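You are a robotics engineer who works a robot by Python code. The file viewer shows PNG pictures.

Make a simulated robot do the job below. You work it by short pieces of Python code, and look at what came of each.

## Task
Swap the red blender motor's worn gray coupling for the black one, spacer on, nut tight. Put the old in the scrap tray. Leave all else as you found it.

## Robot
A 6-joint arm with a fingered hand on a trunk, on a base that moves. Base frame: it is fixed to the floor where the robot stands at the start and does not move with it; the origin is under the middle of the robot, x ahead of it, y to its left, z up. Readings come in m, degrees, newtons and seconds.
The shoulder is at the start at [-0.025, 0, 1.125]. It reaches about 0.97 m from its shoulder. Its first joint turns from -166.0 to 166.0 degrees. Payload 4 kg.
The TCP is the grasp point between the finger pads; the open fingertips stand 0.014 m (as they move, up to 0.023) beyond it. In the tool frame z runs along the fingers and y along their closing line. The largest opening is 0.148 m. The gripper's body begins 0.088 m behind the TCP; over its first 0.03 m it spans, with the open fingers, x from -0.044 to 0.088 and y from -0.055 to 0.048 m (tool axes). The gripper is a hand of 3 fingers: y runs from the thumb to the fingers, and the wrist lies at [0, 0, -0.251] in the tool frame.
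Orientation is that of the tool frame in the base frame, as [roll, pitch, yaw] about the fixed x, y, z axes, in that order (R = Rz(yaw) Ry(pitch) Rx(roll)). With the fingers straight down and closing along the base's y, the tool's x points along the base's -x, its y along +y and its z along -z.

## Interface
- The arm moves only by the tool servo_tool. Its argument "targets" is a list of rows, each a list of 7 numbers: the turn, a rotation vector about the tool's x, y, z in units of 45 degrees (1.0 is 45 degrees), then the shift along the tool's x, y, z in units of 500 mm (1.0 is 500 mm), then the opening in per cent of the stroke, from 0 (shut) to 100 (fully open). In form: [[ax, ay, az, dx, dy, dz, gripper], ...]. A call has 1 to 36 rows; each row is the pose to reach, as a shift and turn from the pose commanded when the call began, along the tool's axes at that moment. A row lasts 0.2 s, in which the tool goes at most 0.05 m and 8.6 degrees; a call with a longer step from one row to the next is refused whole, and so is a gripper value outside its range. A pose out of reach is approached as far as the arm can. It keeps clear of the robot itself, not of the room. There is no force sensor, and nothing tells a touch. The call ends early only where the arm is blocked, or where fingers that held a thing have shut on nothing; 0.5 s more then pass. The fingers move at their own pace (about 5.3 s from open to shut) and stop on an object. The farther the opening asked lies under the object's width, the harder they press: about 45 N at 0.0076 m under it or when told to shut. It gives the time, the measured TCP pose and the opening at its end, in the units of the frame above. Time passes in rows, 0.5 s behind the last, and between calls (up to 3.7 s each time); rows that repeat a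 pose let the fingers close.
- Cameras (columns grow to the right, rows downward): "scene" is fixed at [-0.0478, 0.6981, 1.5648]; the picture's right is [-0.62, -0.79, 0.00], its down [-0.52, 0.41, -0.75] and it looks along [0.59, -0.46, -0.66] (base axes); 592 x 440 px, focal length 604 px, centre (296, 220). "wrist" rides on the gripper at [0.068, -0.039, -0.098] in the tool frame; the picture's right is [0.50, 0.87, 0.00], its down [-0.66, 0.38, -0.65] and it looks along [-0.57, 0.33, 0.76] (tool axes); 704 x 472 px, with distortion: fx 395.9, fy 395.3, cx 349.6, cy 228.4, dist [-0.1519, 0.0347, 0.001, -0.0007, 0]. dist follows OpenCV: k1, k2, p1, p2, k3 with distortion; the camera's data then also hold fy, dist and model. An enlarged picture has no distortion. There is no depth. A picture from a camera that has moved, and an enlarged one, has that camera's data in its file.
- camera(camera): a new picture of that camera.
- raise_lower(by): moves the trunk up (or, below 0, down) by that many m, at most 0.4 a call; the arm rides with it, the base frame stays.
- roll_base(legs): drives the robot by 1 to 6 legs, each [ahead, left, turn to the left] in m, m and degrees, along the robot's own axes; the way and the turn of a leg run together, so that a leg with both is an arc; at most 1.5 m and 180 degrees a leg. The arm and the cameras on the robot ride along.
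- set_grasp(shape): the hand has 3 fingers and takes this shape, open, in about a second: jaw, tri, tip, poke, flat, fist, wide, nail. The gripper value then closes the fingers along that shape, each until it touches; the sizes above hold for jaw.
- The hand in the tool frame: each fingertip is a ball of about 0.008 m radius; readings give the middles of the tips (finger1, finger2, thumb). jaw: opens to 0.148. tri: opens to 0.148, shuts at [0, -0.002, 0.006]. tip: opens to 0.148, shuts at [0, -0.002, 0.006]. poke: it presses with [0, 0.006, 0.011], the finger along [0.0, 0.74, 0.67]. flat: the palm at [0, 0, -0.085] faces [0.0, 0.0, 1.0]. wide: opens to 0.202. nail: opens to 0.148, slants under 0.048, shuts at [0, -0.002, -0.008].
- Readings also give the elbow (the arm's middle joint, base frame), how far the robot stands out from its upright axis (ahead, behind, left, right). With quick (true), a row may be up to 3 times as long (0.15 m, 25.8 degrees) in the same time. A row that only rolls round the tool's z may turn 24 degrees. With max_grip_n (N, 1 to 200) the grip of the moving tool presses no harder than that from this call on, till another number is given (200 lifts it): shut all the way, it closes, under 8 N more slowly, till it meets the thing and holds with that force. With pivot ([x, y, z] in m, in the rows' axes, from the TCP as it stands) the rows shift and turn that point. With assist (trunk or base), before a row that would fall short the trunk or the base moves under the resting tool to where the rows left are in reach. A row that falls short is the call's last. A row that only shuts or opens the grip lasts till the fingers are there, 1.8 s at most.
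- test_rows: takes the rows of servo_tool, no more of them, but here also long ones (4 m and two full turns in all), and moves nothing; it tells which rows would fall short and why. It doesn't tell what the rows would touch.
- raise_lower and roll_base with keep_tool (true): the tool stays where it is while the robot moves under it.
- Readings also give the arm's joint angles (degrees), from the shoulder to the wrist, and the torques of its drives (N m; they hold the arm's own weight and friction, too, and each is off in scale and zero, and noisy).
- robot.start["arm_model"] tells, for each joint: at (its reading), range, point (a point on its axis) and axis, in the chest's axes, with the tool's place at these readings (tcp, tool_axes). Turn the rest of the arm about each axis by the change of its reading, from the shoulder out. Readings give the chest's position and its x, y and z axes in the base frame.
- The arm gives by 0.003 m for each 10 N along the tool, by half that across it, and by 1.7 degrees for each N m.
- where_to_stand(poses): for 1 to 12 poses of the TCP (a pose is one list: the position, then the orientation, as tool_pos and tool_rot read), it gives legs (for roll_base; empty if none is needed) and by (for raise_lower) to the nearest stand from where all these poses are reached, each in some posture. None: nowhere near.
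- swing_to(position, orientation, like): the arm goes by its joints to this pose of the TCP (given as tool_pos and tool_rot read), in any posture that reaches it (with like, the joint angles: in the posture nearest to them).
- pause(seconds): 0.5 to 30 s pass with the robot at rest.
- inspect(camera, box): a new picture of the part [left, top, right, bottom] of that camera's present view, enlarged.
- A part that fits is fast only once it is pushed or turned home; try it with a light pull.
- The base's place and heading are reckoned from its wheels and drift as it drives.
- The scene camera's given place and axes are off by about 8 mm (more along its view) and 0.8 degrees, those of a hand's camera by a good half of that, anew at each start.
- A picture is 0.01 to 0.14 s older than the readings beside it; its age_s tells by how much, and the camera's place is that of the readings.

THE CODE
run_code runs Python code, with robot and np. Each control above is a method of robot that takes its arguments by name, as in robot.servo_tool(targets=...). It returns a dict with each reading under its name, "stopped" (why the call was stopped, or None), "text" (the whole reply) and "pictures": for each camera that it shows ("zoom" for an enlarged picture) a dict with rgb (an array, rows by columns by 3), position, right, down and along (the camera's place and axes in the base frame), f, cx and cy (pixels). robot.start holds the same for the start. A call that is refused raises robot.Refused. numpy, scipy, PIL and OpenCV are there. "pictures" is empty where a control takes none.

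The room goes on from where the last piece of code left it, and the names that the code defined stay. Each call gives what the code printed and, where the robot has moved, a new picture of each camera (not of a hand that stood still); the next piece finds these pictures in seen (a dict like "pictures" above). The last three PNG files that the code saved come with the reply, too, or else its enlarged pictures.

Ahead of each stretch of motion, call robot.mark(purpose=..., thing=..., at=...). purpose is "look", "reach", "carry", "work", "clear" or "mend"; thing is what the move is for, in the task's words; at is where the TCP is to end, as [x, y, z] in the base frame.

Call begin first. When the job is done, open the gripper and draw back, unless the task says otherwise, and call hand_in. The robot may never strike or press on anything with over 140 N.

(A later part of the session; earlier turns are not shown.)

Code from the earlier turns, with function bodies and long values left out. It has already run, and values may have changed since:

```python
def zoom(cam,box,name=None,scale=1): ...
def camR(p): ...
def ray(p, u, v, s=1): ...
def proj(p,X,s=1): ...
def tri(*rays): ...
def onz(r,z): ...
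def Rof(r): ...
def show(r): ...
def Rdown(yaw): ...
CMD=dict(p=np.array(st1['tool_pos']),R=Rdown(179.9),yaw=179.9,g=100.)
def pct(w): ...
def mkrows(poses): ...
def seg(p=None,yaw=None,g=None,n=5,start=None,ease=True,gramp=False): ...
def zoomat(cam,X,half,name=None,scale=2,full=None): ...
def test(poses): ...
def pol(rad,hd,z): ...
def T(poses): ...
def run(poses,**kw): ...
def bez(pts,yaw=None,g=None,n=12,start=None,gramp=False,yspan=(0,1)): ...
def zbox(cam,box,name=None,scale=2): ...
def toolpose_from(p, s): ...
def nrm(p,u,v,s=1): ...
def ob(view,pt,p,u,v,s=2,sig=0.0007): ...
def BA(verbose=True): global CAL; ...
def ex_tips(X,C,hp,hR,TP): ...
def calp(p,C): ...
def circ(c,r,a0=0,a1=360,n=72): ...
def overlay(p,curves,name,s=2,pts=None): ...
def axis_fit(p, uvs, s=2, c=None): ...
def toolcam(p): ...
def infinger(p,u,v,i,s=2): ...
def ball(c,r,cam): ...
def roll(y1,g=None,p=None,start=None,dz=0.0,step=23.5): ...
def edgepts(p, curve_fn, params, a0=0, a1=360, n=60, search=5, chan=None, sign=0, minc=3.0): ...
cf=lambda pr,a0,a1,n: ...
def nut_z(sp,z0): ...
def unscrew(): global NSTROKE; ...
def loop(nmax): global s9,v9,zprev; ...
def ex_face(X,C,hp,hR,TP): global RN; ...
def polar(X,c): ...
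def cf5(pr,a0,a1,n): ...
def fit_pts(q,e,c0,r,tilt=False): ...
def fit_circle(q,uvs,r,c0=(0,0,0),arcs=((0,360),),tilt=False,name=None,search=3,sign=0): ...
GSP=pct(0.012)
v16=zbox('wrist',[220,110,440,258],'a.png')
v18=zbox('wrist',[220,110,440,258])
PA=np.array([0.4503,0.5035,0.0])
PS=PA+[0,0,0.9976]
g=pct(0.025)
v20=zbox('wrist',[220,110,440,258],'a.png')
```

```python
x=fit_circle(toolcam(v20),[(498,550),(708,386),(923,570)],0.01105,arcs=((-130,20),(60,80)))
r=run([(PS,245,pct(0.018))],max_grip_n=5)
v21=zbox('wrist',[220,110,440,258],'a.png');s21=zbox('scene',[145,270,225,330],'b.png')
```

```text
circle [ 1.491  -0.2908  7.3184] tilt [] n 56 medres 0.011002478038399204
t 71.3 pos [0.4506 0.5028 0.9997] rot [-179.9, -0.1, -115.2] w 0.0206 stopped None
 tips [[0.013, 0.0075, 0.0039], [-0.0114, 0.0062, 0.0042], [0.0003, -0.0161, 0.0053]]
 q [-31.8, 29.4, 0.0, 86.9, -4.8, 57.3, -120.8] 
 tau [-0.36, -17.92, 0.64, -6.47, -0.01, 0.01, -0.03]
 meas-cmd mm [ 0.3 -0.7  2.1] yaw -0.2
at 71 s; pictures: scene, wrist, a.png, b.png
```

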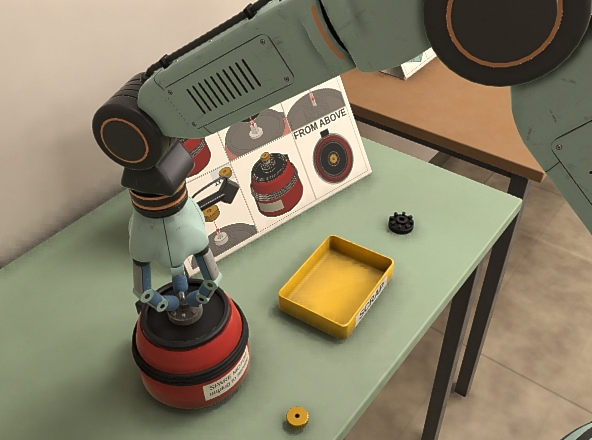

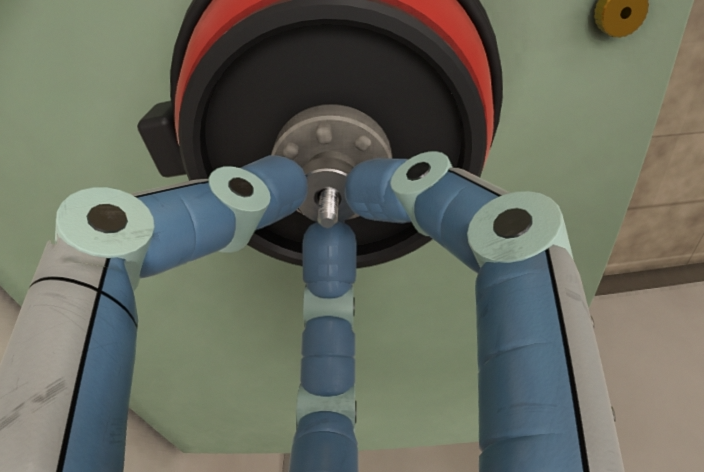

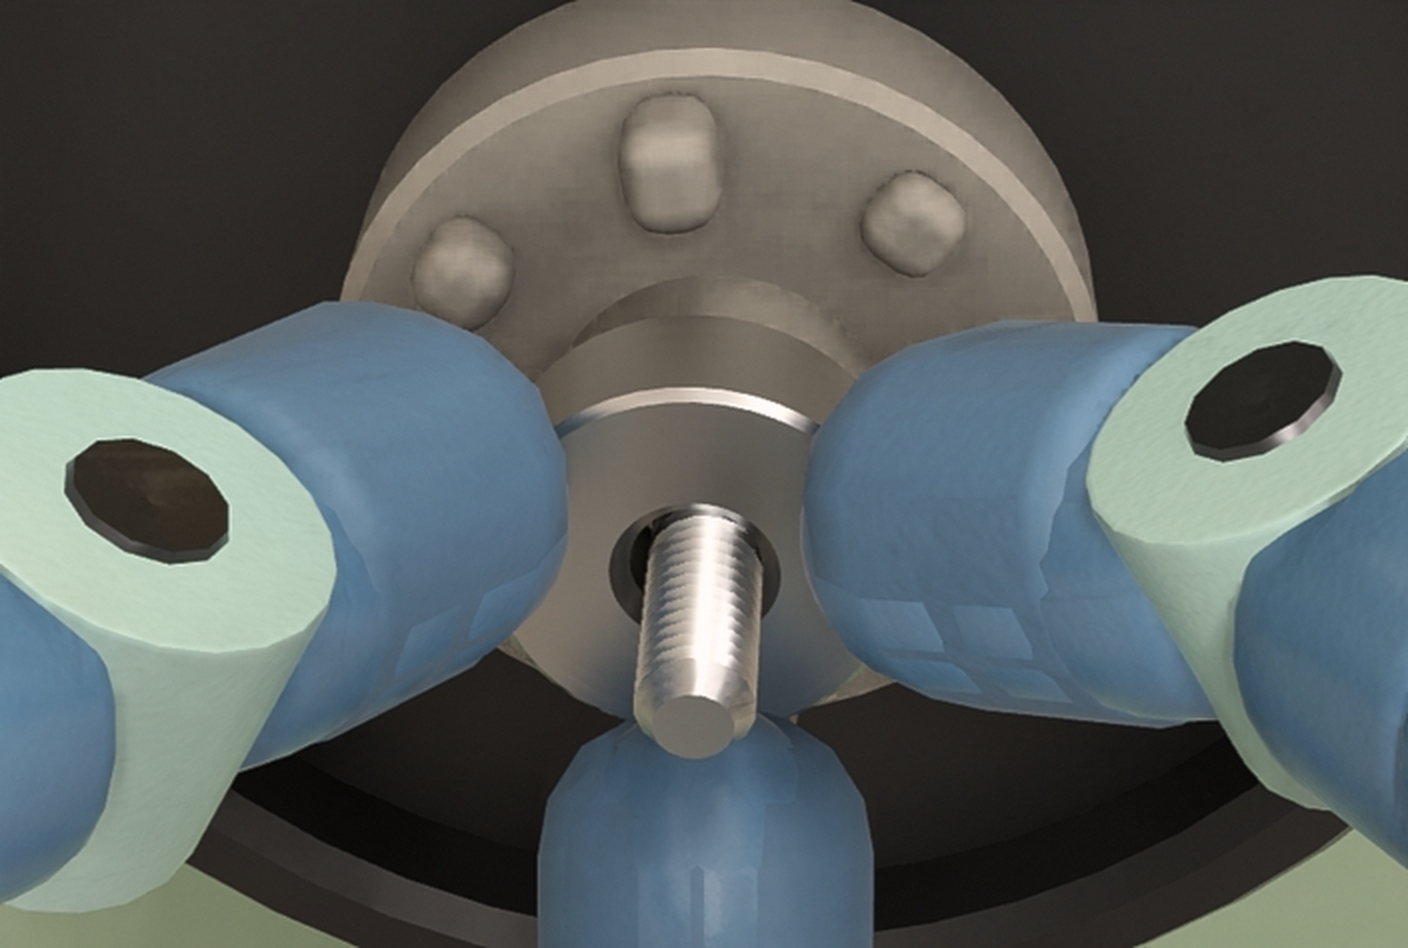

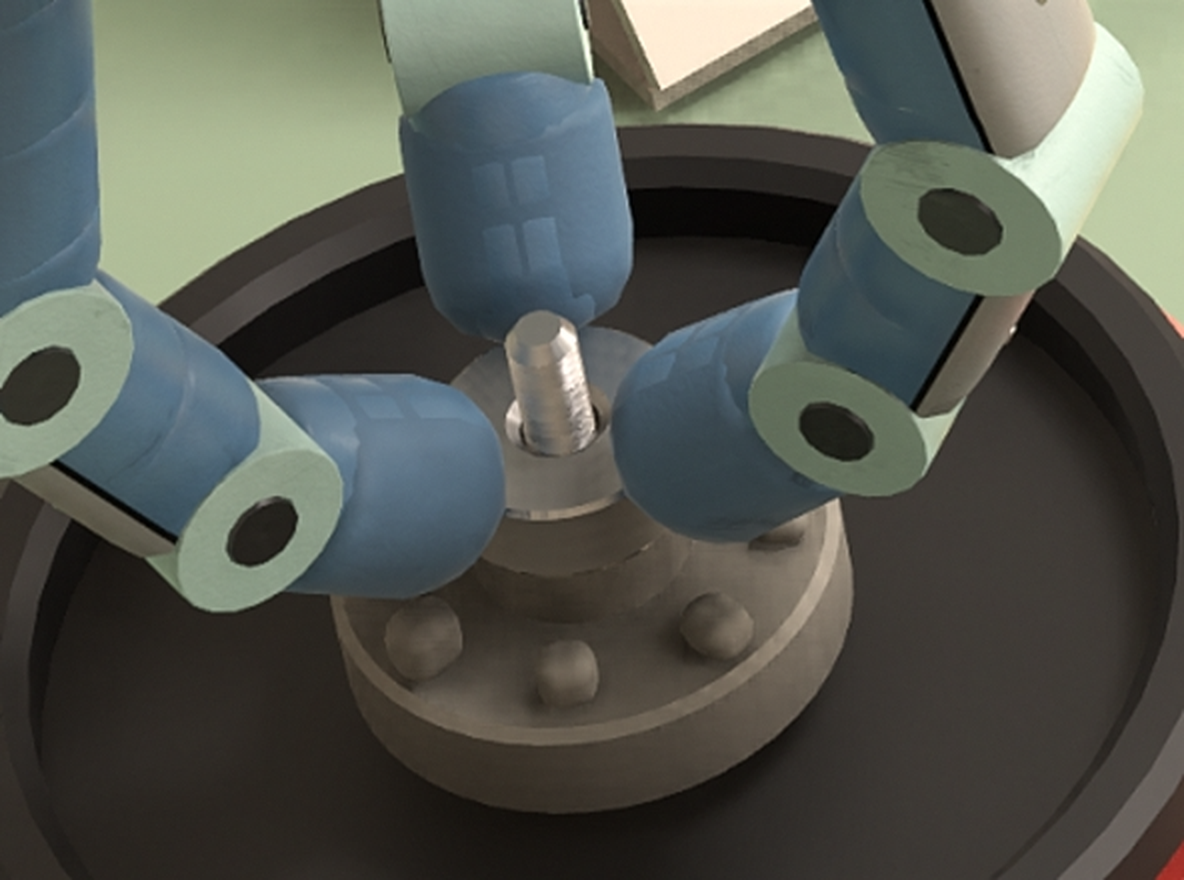

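```python
robot.mark(purpose='carry',thing='spacer',at=list(map(float,PS+[0,0,0.005])))
g=pct(0.018)
r=run([(PS+[0,0,d],245,g) for d in (-0.0005,-0.001,-0.001,0.001,0.003,0.005)],max_grip_n=2)
v22=zbox('wrist',[220,110,440,258],'a.png');s22=zbox('scene',[145,270,225,330],'b.png')
```

```text
t 73.0 pos [0.4498 0.5011 1.0032] rot [-179.9, -0.1, -115.1] w 0.0185 stopped None
 tips [[0.0136, 0.0076, 0.0043], [-0.0134, 0.0078, 0.005], [0.0003, -0.0171, 0.0059]]
 q [-31.7, 29.1, 0.0, 86.7, -4.8, 57.8, -121.0] 
 tau [-0.59, -18.71, 0.46, -6.93, 0.08, -0.02, -0.01]
 meas-cmd mm [-0.5 -2.4  0.6] yaw -0.1
at 73 s; pictures: scene, wrist, a.png, b.png
```

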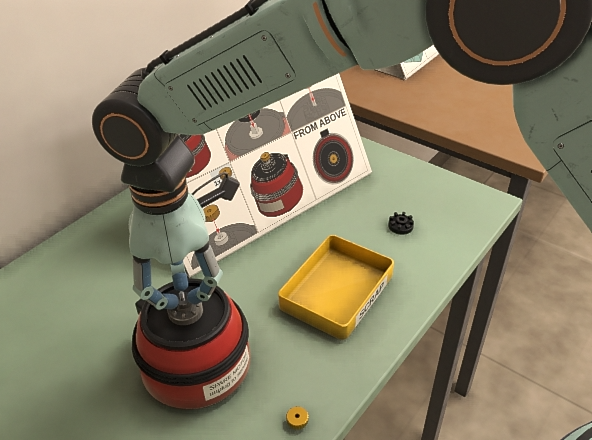

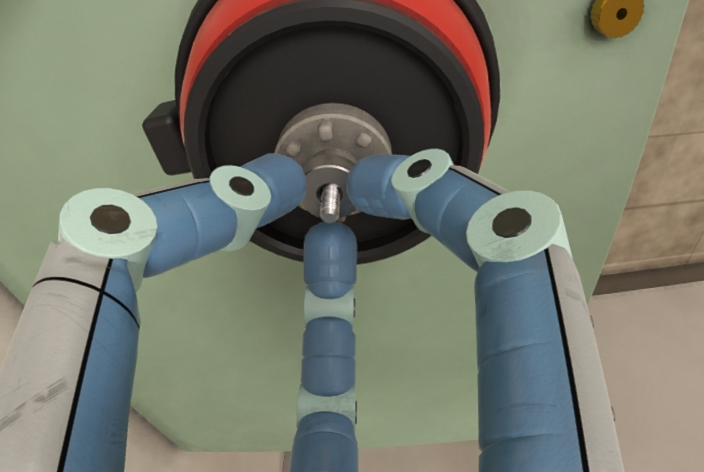

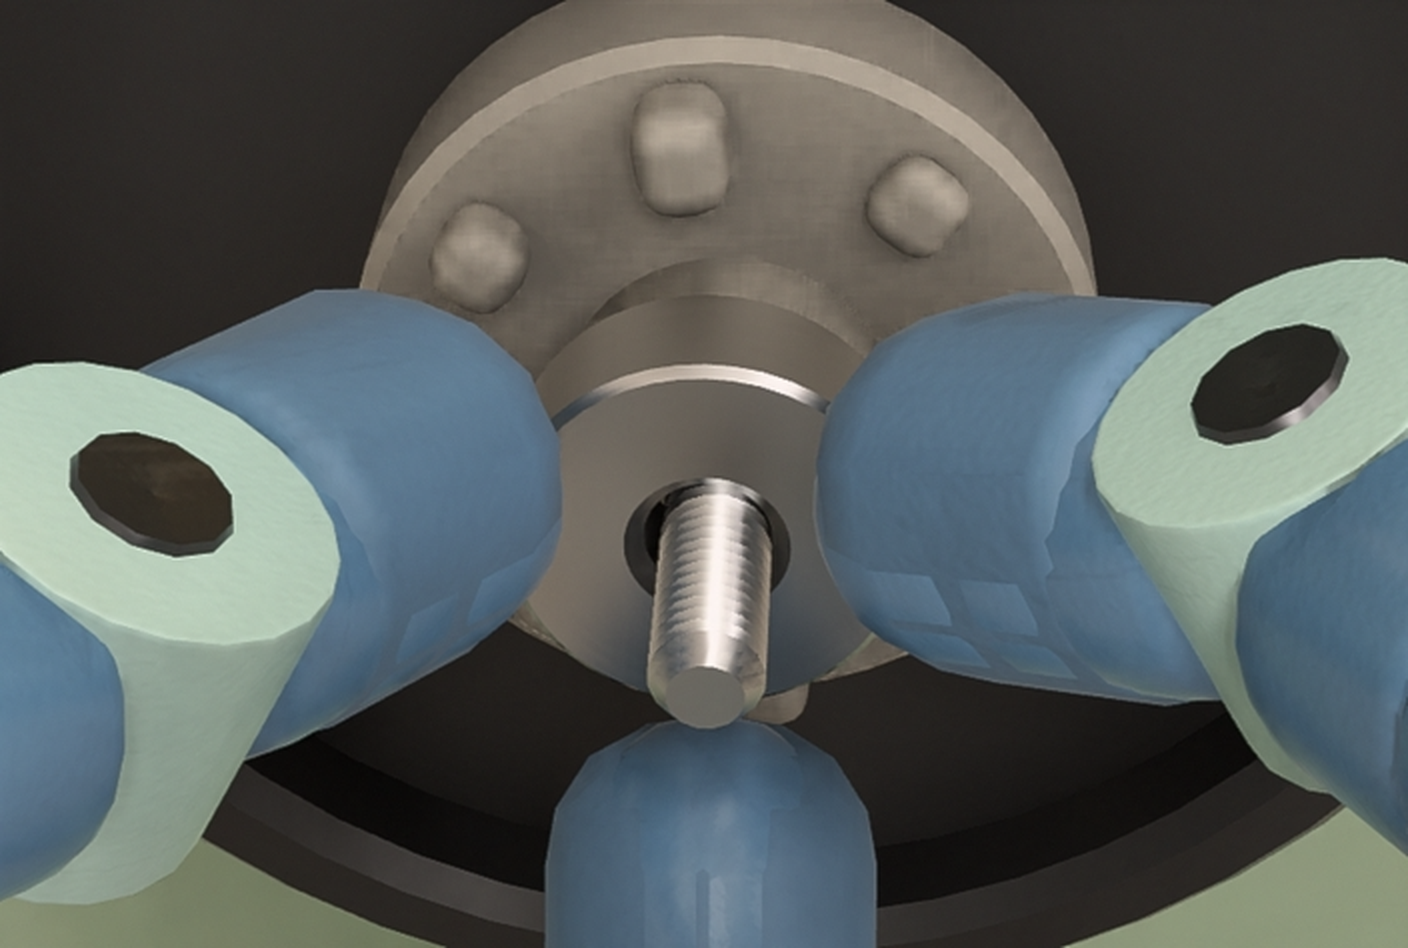

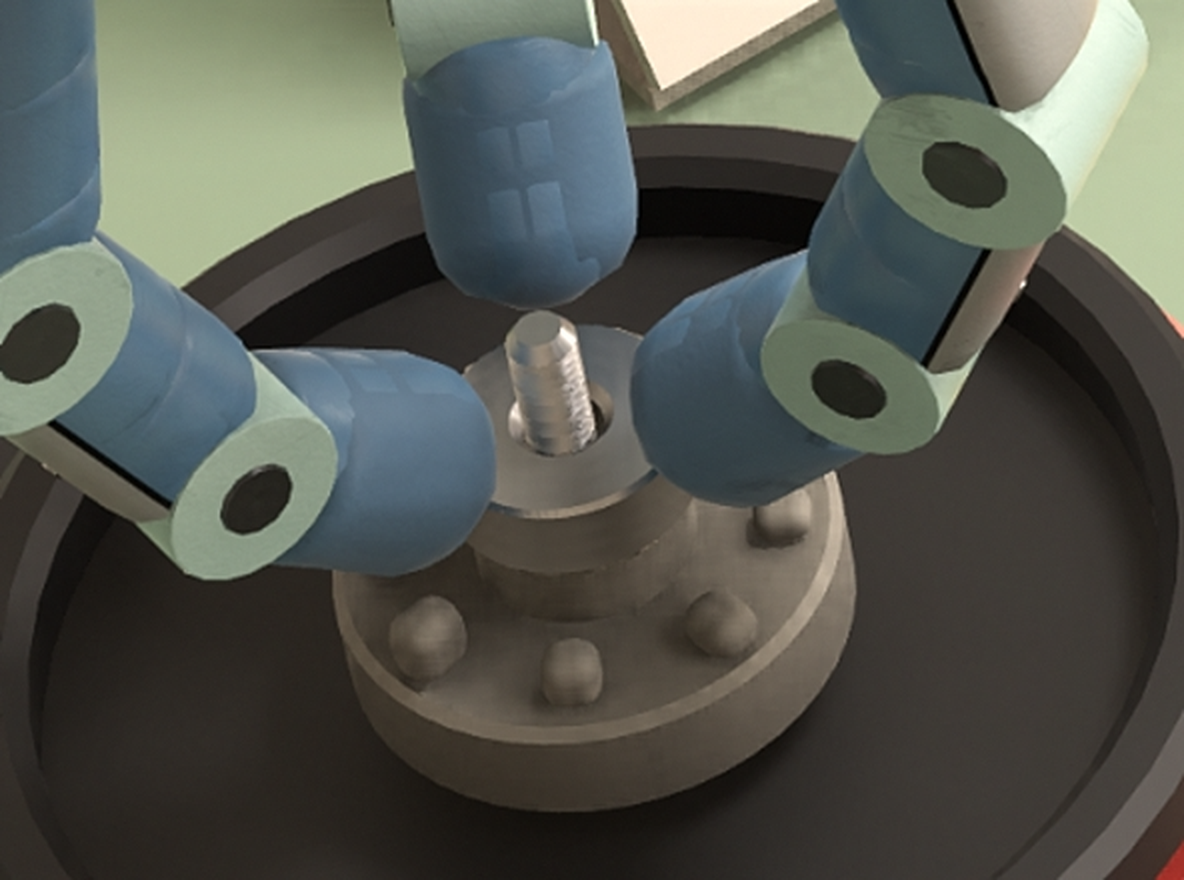

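```python
PA=np.array([0.4501,0.5030,0.0])
robot.mark(purpose='mend',thing='spacer',at=list(map(float,PA+[0,0,0.992])))
r=run([(PA+[0,0,z],245,g) for z in (1.000,0.997,0.994,0.992)],max_grip_n=1)
v23=zbox('wrist',[220,110,440,258],'a.png');s23=zbox('scene',[145,270,225,330],'b.png')
```

```text
t 74.2 pos [0.4492 0.5015 0.9963] rot [-179.8, 0.1, -115.0] w 0.0195 stopped None
 tips [[0.0151, 0.0092, 0.0057], [-0.015, 0.0089, 0.0056], [0.0003, -0.0171, 0.0059]]
 q [-31.7, 29.4, 0.0, 87.3, -4.9, 56.7, -120.9] 
 tau [-0.25, -13.94, 0.38, -3.82, 0.11, 0.28, -0.05]
 meas-cmd mm [-0.9 -1.5  4.3] yaw 0.0
at 74 s; pictures: scene, wrist, a.png, b.png
```

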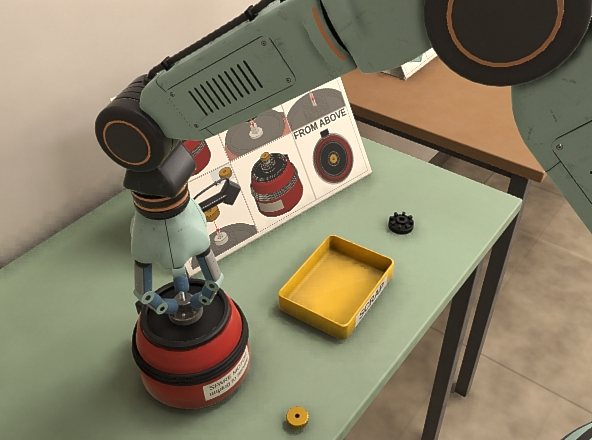

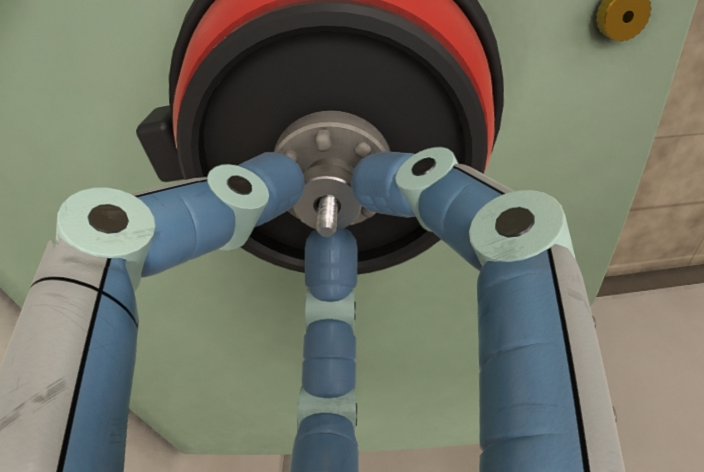

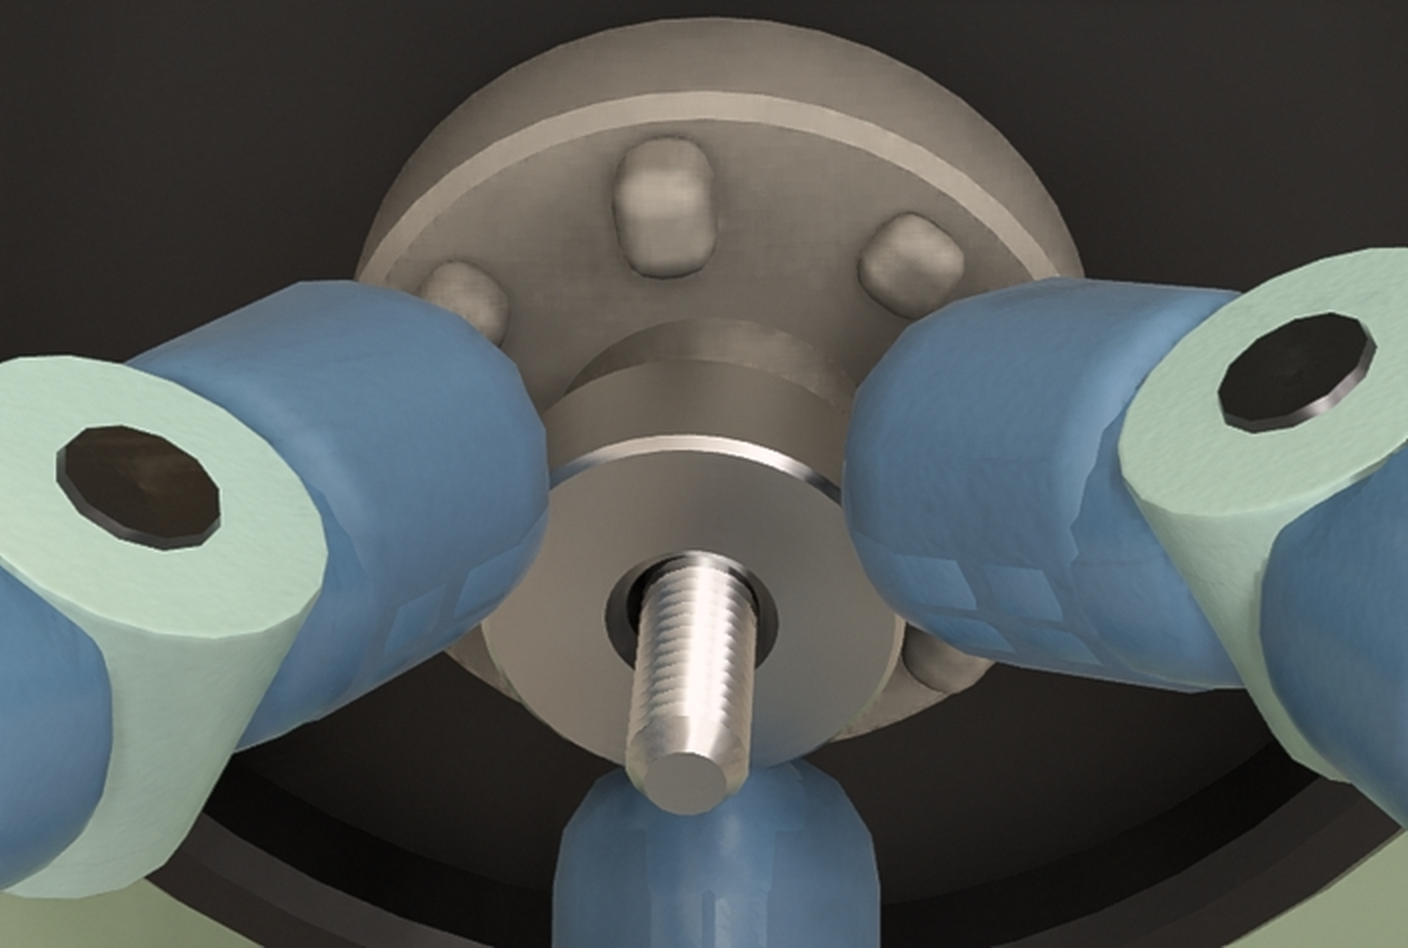

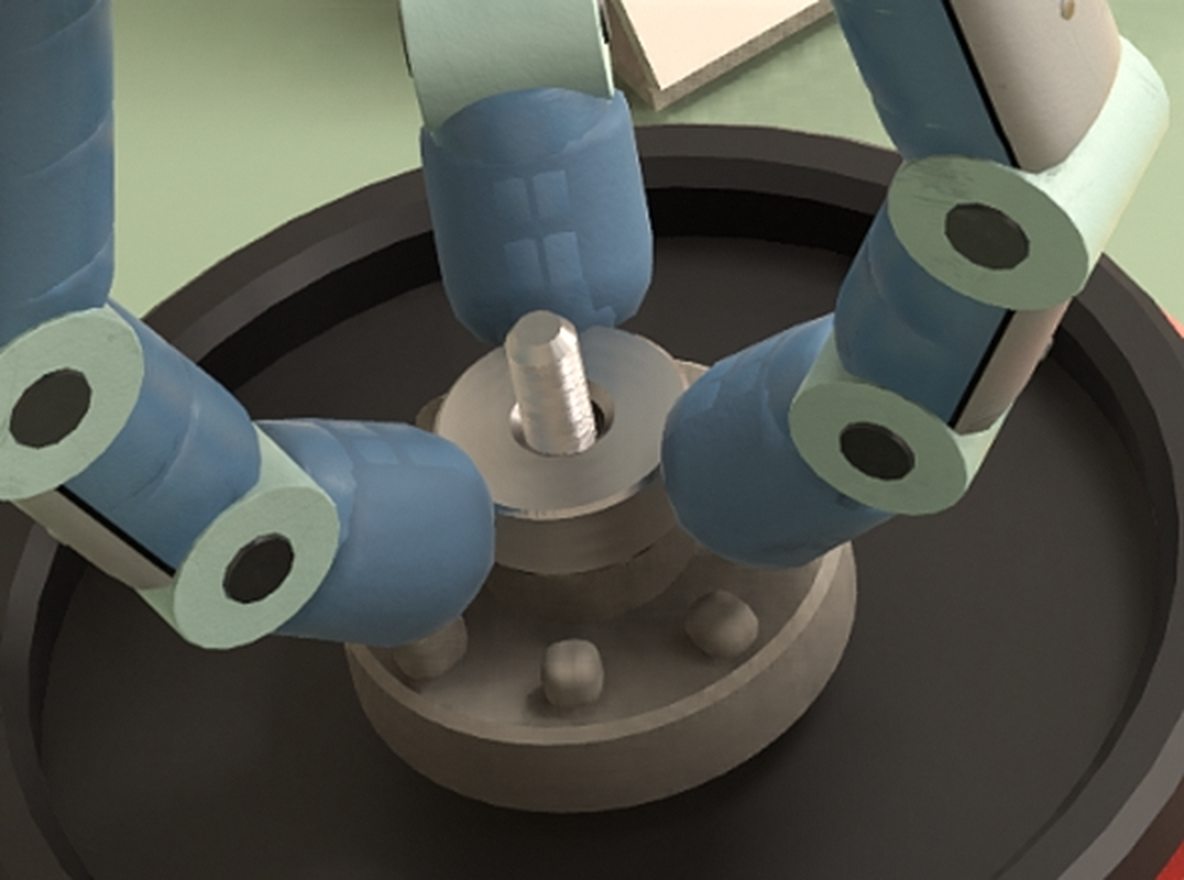

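```python
x=fit_circle(toolcam(v23),[(560,470),(695,435),(830,480),(903,640),(483,635)],0.01105,arcs=((-70,10),(70,110),(190,230)))
robot.mark(purpose='carry',thing='spacer',at=list(map(float,PA+[0,0,1.002])))
r=run([(PA+[0,0,z],245,g) for z in (0.994,0.996,0.999,1.002)],max_grip_n=2)
v24=zbox('wrist',[220,110,440,258],'a.png');s24=zbox('scene',[145,270,225,330],'b.png')
```

```text
circle [-0.4043 -0.2458  5.5208] tilt [] n 50 medres 0.02260094913717186
t 75.5 pos [0.4504 0.5005 1.0034] rot [179.9, -0.1, -115.2] w 0.0168 stopped stopped in row 4: the held thing left the tool; the commanded pose is now the measured one
 tips [[0.014, 0.0084, 0.0054], [-0.0142, 0.0079, 0.0061], [0.0003, -0.0171, 0.0059]]
 q [-31.7, 29.0, 0.0, 86.9, -4.8, 57.7, -121.0] 
 tau [-0.71, -18.35, 0.42, -7.17, 0.08, -0.01, -0.01]
 meas-cmd mm [ 0.3 -2.5  1.4] yaw -0.2
time: 75.5
tool_pos: [0.4504, 0.5005, 1.0034]
tool_rot: [179.9, -0.1, -115.2]
grip_width: 0.0168
shape: jaw
fingertips: [[0.014, 0.0084, 0.0054], [-0.0142, 0.0079, 0.0061], [0.0003, -0.0171, 0.0059]]
joint angles: [-31.7, 29.0, 0.0, 86.9, -4.8, 57.7, -121.0]
joint torques: [-0.71, -18.35, 0.42, -7.17, 0.08, -0.01, -0.01]
elbow: [0.1902, 0.3297, 1.4068]
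joints allow a turn about the tool's z of: [290.0, -50.0]
trunk travel left (down, up): [-0.274, 0.043]
robot x, y, heading: [-0.0095, 0.2191, -0.2]
stands out: [0.517, 0.278, 0.344, 0.26]
chest position: [-0.065, 0.2172, 1.128]
chest axes: [[0.9911, -0.0017, -0.1331], [0.0017, 1.0, 0.0], [0.1331, -0.0002, 0.9911]]
stopped in row 4: the held thing left the tool; the commanded pose is now the measured one
at 76 s; pictures: scene, wrist, a.png, b.png
```

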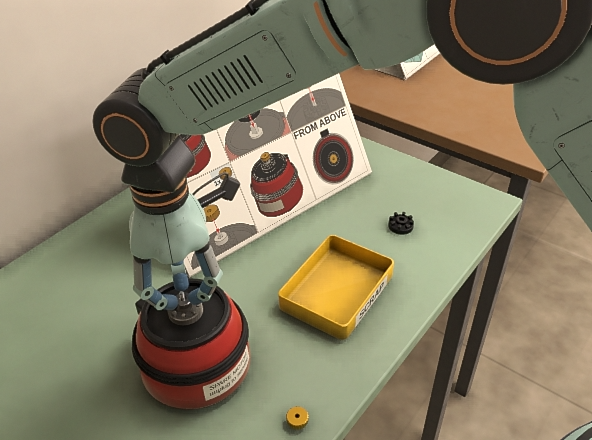

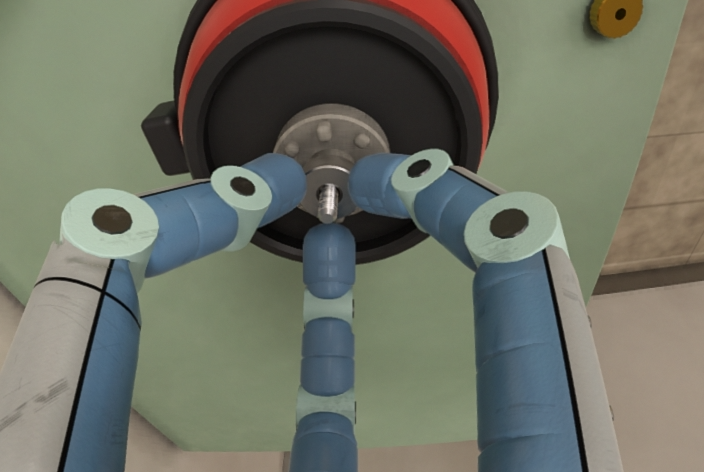

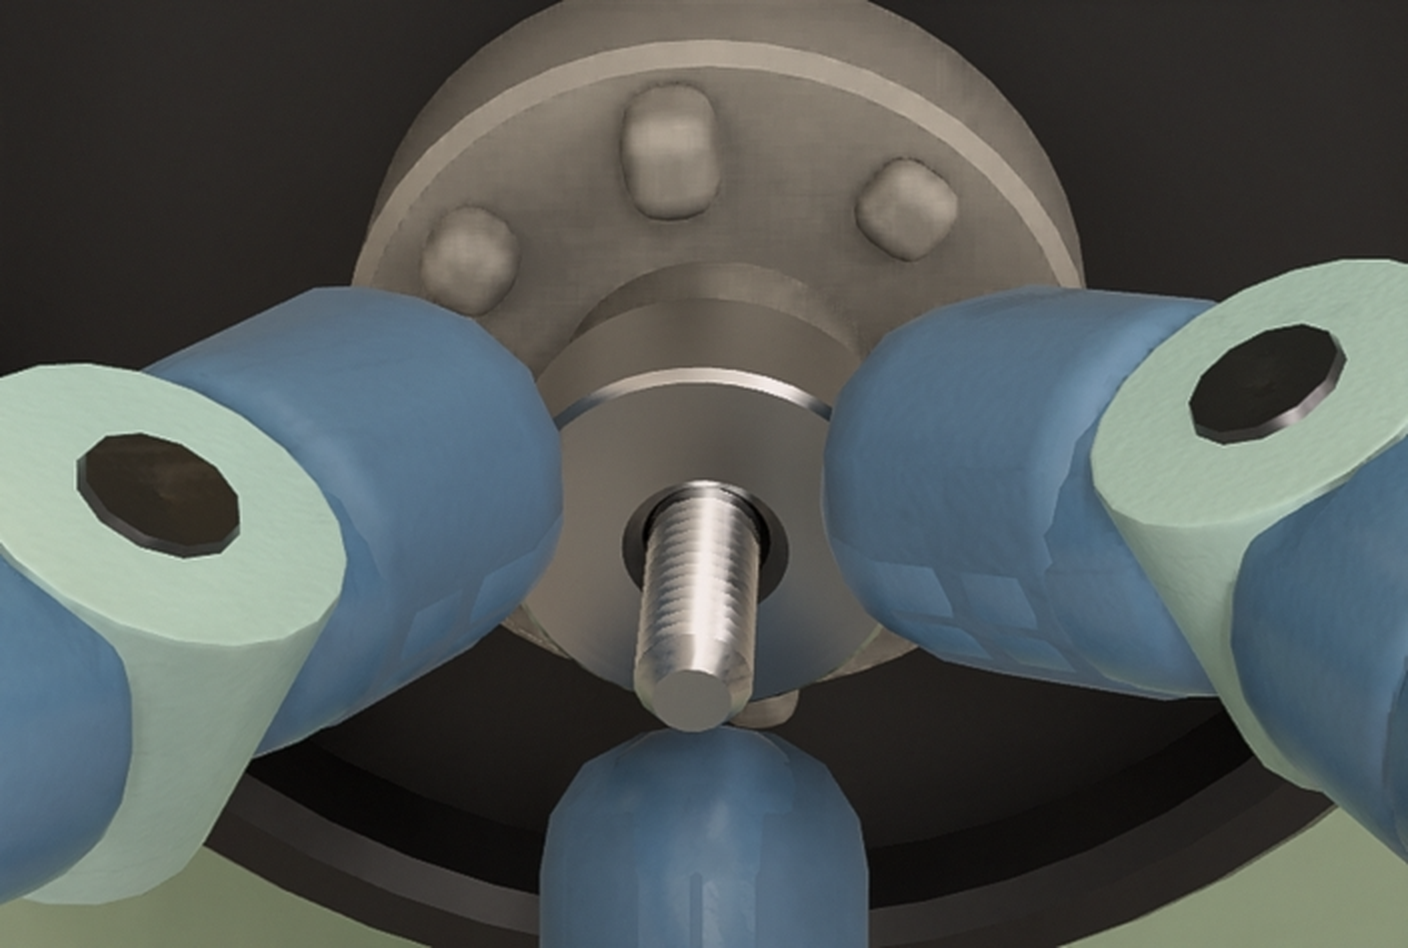

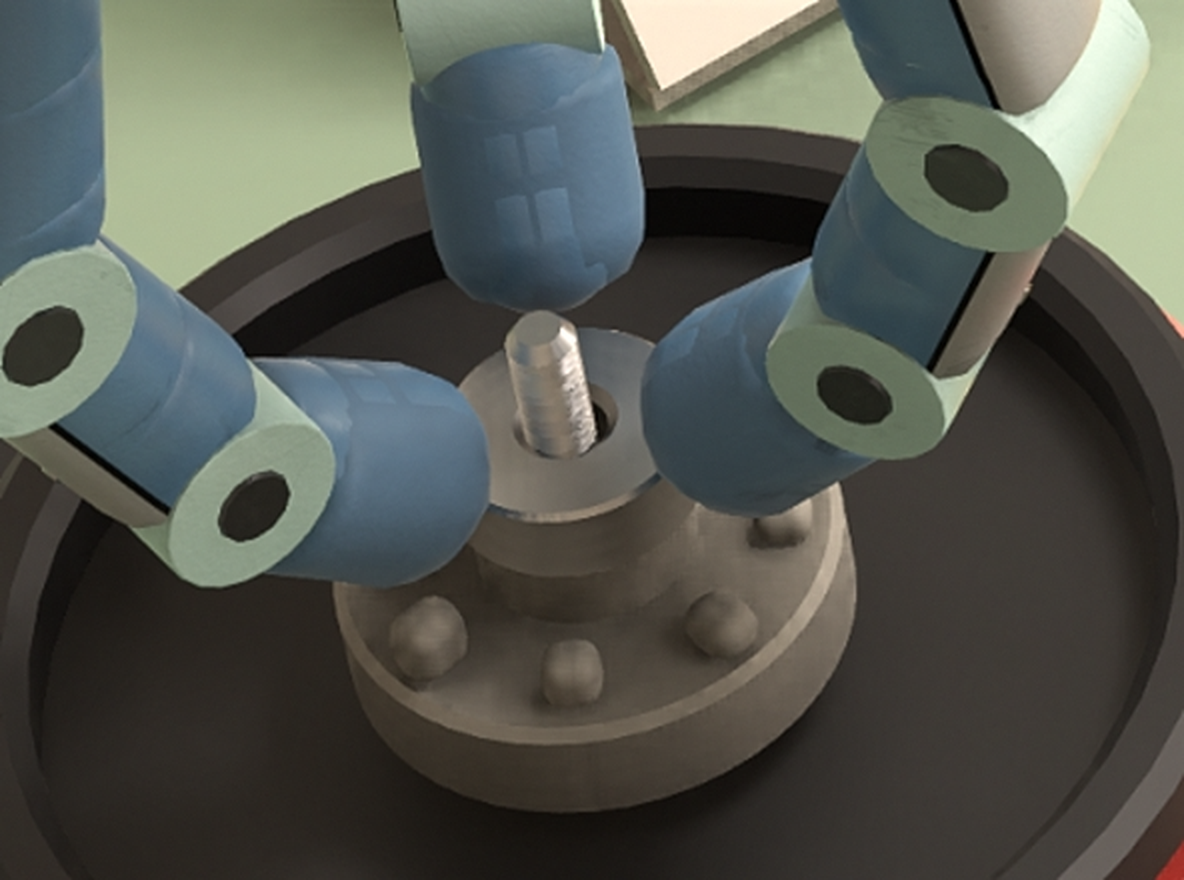

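```python
CMD.update(p=np.array([0.4500,0.5027,1.0026]))
robot.mark(purpose='mend',thing='spacer',at=[0.4501,0.503,1.012])
r=run([(PA+[0,0,z],245,g) for z in (1.007,1.012)],max_grip_n=20)
r=robot.set_grasp(shape='nail');print(r['text'])
g=pct(0.032)
r=run([(CMD['p'],245,g)]*3)
v25=zbox('wrist',[180,110,480,311],'a.png');s25=zbox('scene',[125,245,235,327],'b.png')
```

```text
t 76.4 pos [0.449  0.5012 1.0128] rot [179.9, 0.0, -115.2] w 0.0183 stopped None
 tips [[0.0155, 0.0079, 0.0057], [-0.014, 0.0088, 0.0055], [0.0003, -0.0171, 0.0059]]
 q [-31.8, 28.2, 0.0, 86.4, -4.7, 58.9, -120.9] 
 tau [-0.54, -18.35, 0.45, -7.28, 0.11, 0.07, -0.06]
 meas-cmd mm [-1.1 -1.8  0.8] yaw -0.2
time: 77.3
tool_pos: [0.4489, 0.5011, 1.0126]
tool_rot: [179.9, -0.1, -115.2]
grip_width: 0.1395
shape: nail
fingertips: [[0.0678, 0.0383, 0.0082], [-0.0676, 0.0393, 0.0063], [0.0, -0.078, 0.0082]]
joint angles: [-31.8, 28.3, 0.0, 86.4, -4.7, 58.9, -120.9]
joint torques: [-0.64, -18.69, 0.5, -7.03, 0.07, -0.03, -0.03]
elbow: [0.185, 0.3253, 1.4099]
trunk travel left (down, up): [-0.274, 0.043]
robot x, y, heading: [-0.0095, 0.2191, -0.2]
stands out: [0.54, 0.278, 0.373, 0.26]
chest position: [-0.065, 0.2171, 1.128]
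chest axes: [[0.9911, -0.0017, -0.1331], [0.0017, 1.0, 0.0], [0.1331, -0.0002, 0.9911]]
t 80.2 pos [0.4489 0.5011 1.0126] rot [179.9, -0.1, -115.2] w 0.0324 stopped None
 tips [[0.0207, 0.0119, -0.0077], [-0.0199, 0.012, -0.0075], [-0.0009, -0.0237, -0.0082]]
 q [-31.8, 28.3, 0.0, 86.4, -4.7, 58.9, -120.9] 
 tau [-0.61, -18.67, 0.63, -6.97, 0.08, -0.02, -0.02]
 meas-cmd mm [-1.2 -1.9  0.6] yaw -0.2
at 80 s; pictures: scene, wrist, a.png, b.png
```

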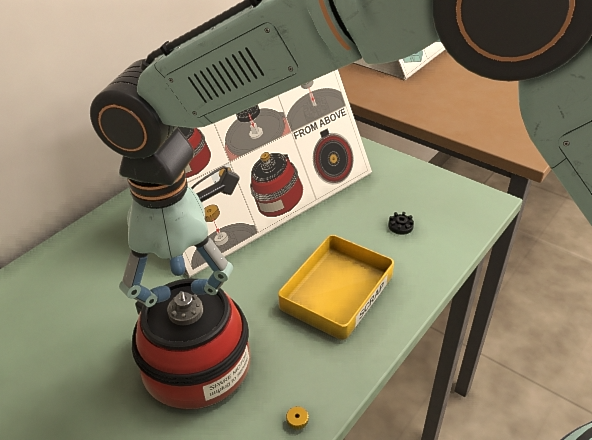

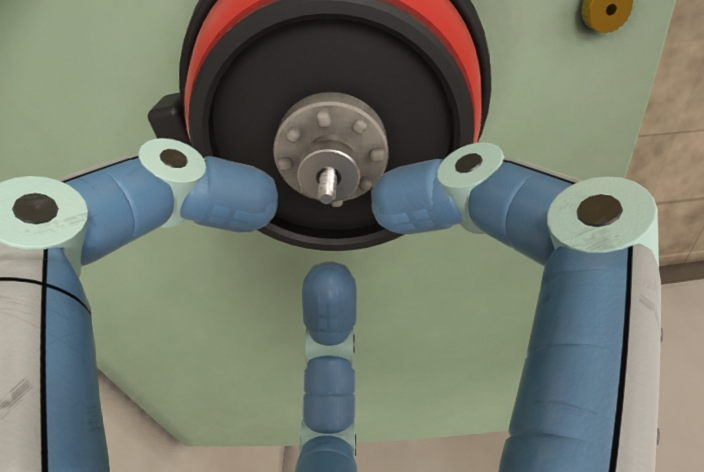

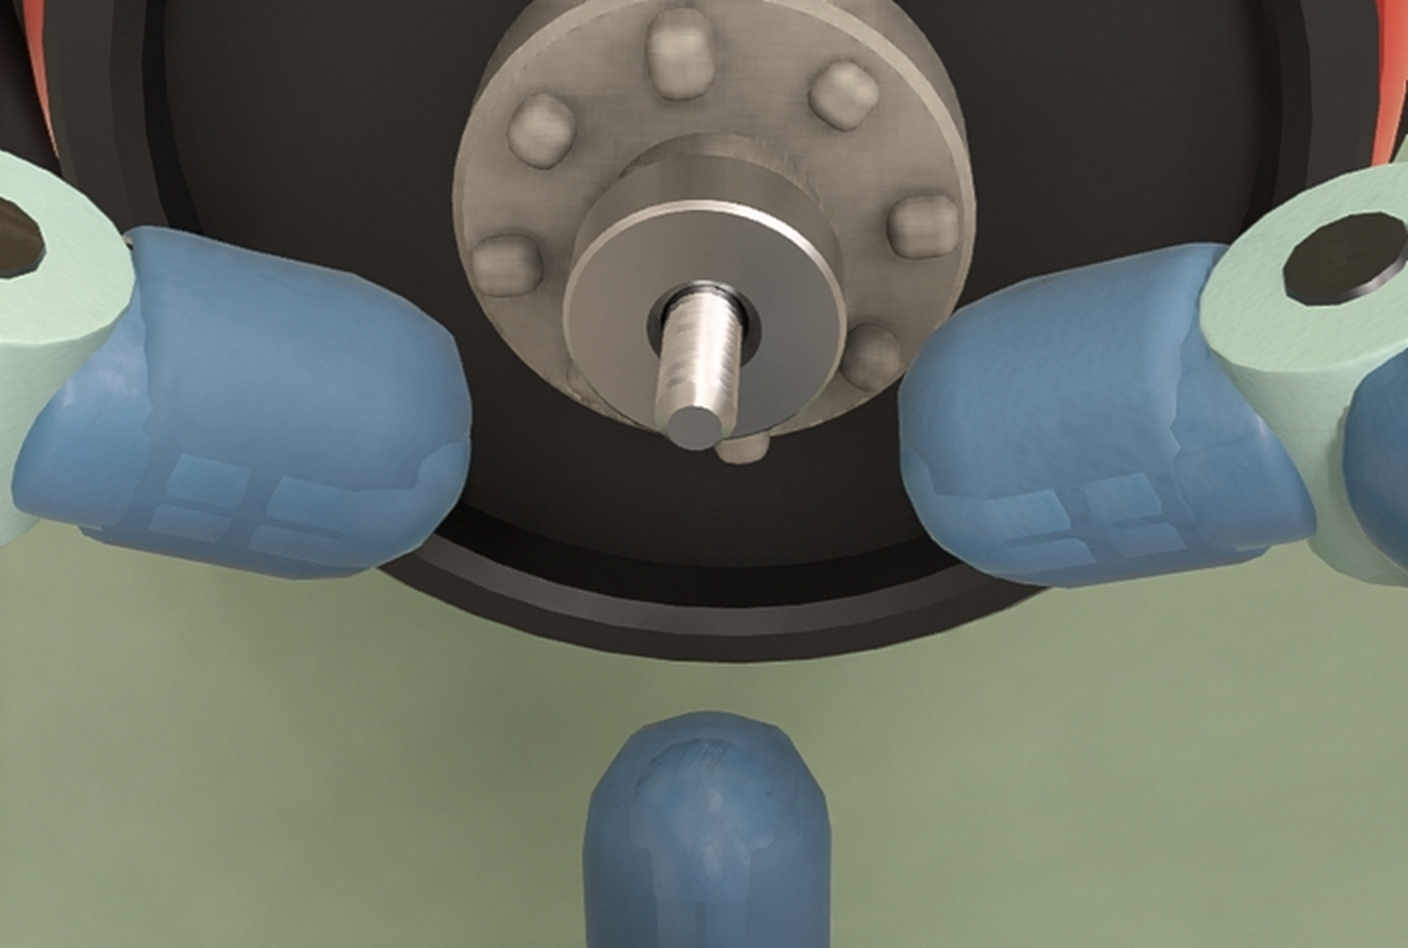

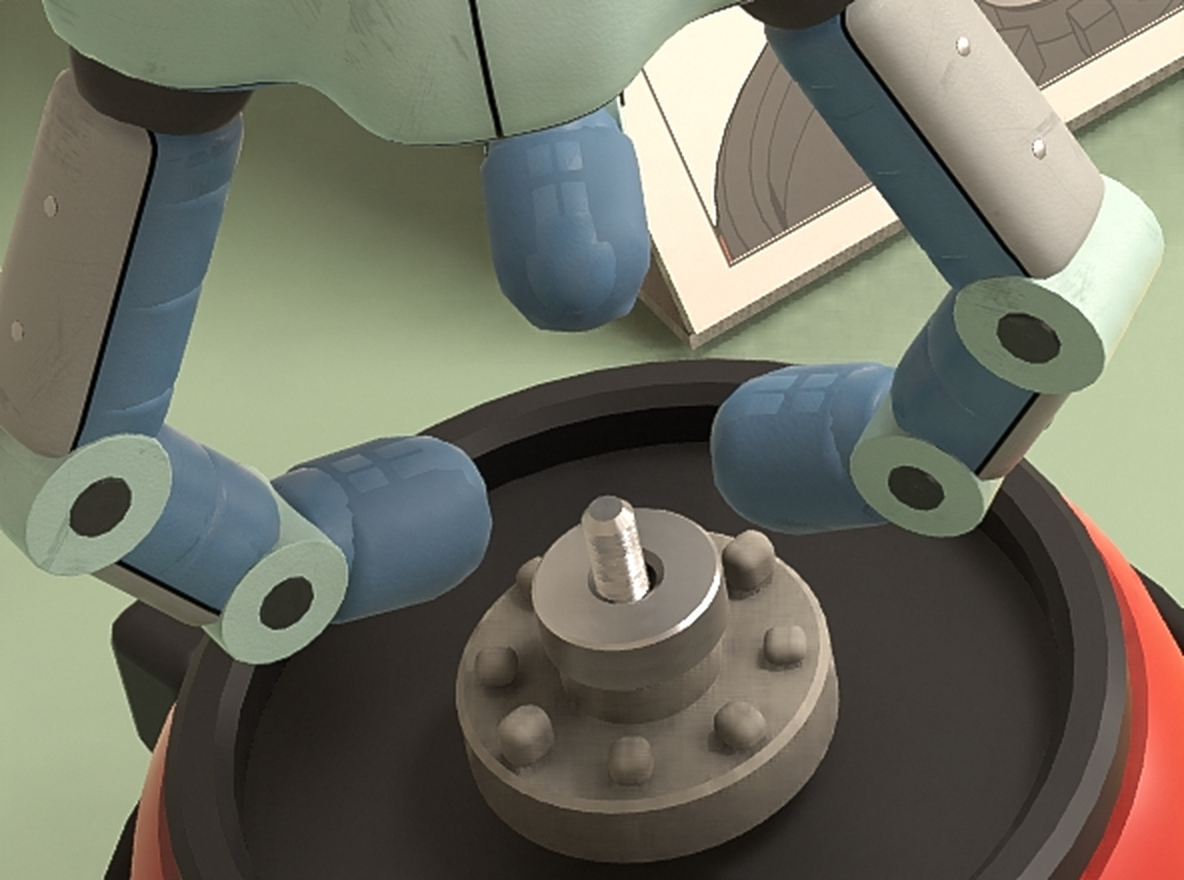

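```python
def shaft_in_tool(p,u,v,z):
    return onz(ray(toolcam(p),u,v,2),z)
x=fit_circle(toolcam(v25),[(562,310),(705,199),(847,325)],0.01105,c0=(0,0,0.02),arcs=((-130,70),))
sft=shaft_in_tool(v25,696,427.5,x[2]-0.0127);print('shaft',sft*1e3)
PA=PA+CMD['R']@np.r_[sft[:2],0];print(PA)
robot.mark(purpose='mend',thing='spacer',at=list(map(float,PA+[0,0,0.9828])))
g=pct(0.028)
r=run([(PA+[0,0,z],245,g) for z in (1.004,0.995,0.988,0.9845,0.9828)])
v26=zbox('wrist',[200,130,460,304],'a.png');s26=zbox('scene',[145,270,225,330],'b.png')
```

```text
circle [-0.1456 -0.7186 21.5062] tilt [] n 66 medres 0.010624563081814559
shaft [-0.5801 -0.5596  8.8062]
[ 0.4509  0.5033 -0.    ]
t 81.7 pos [0.4505 0.5018 0.983 ] rot [179.9, -0.1, -115.2] w 0.0263 stopped None
 tips [[0.0193, 0.011, -0.0091], [-0.0185, 0.0109, -0.0075], [0.0003, -0.0218, -0.008]]
 q [-31.5, 30.5, 0.0, 87.7, -4.9, 55.4, -121.0] 
 tau [-1.15, -19.55, 0.64, -6.47, 0.1, -0.06, 0.0]
 meas-cmd mm [-0.3523 -1.4892  0.2   ] yaw -0.2
at 82 s; pictures: scene, wrist, a.png, b.png
```

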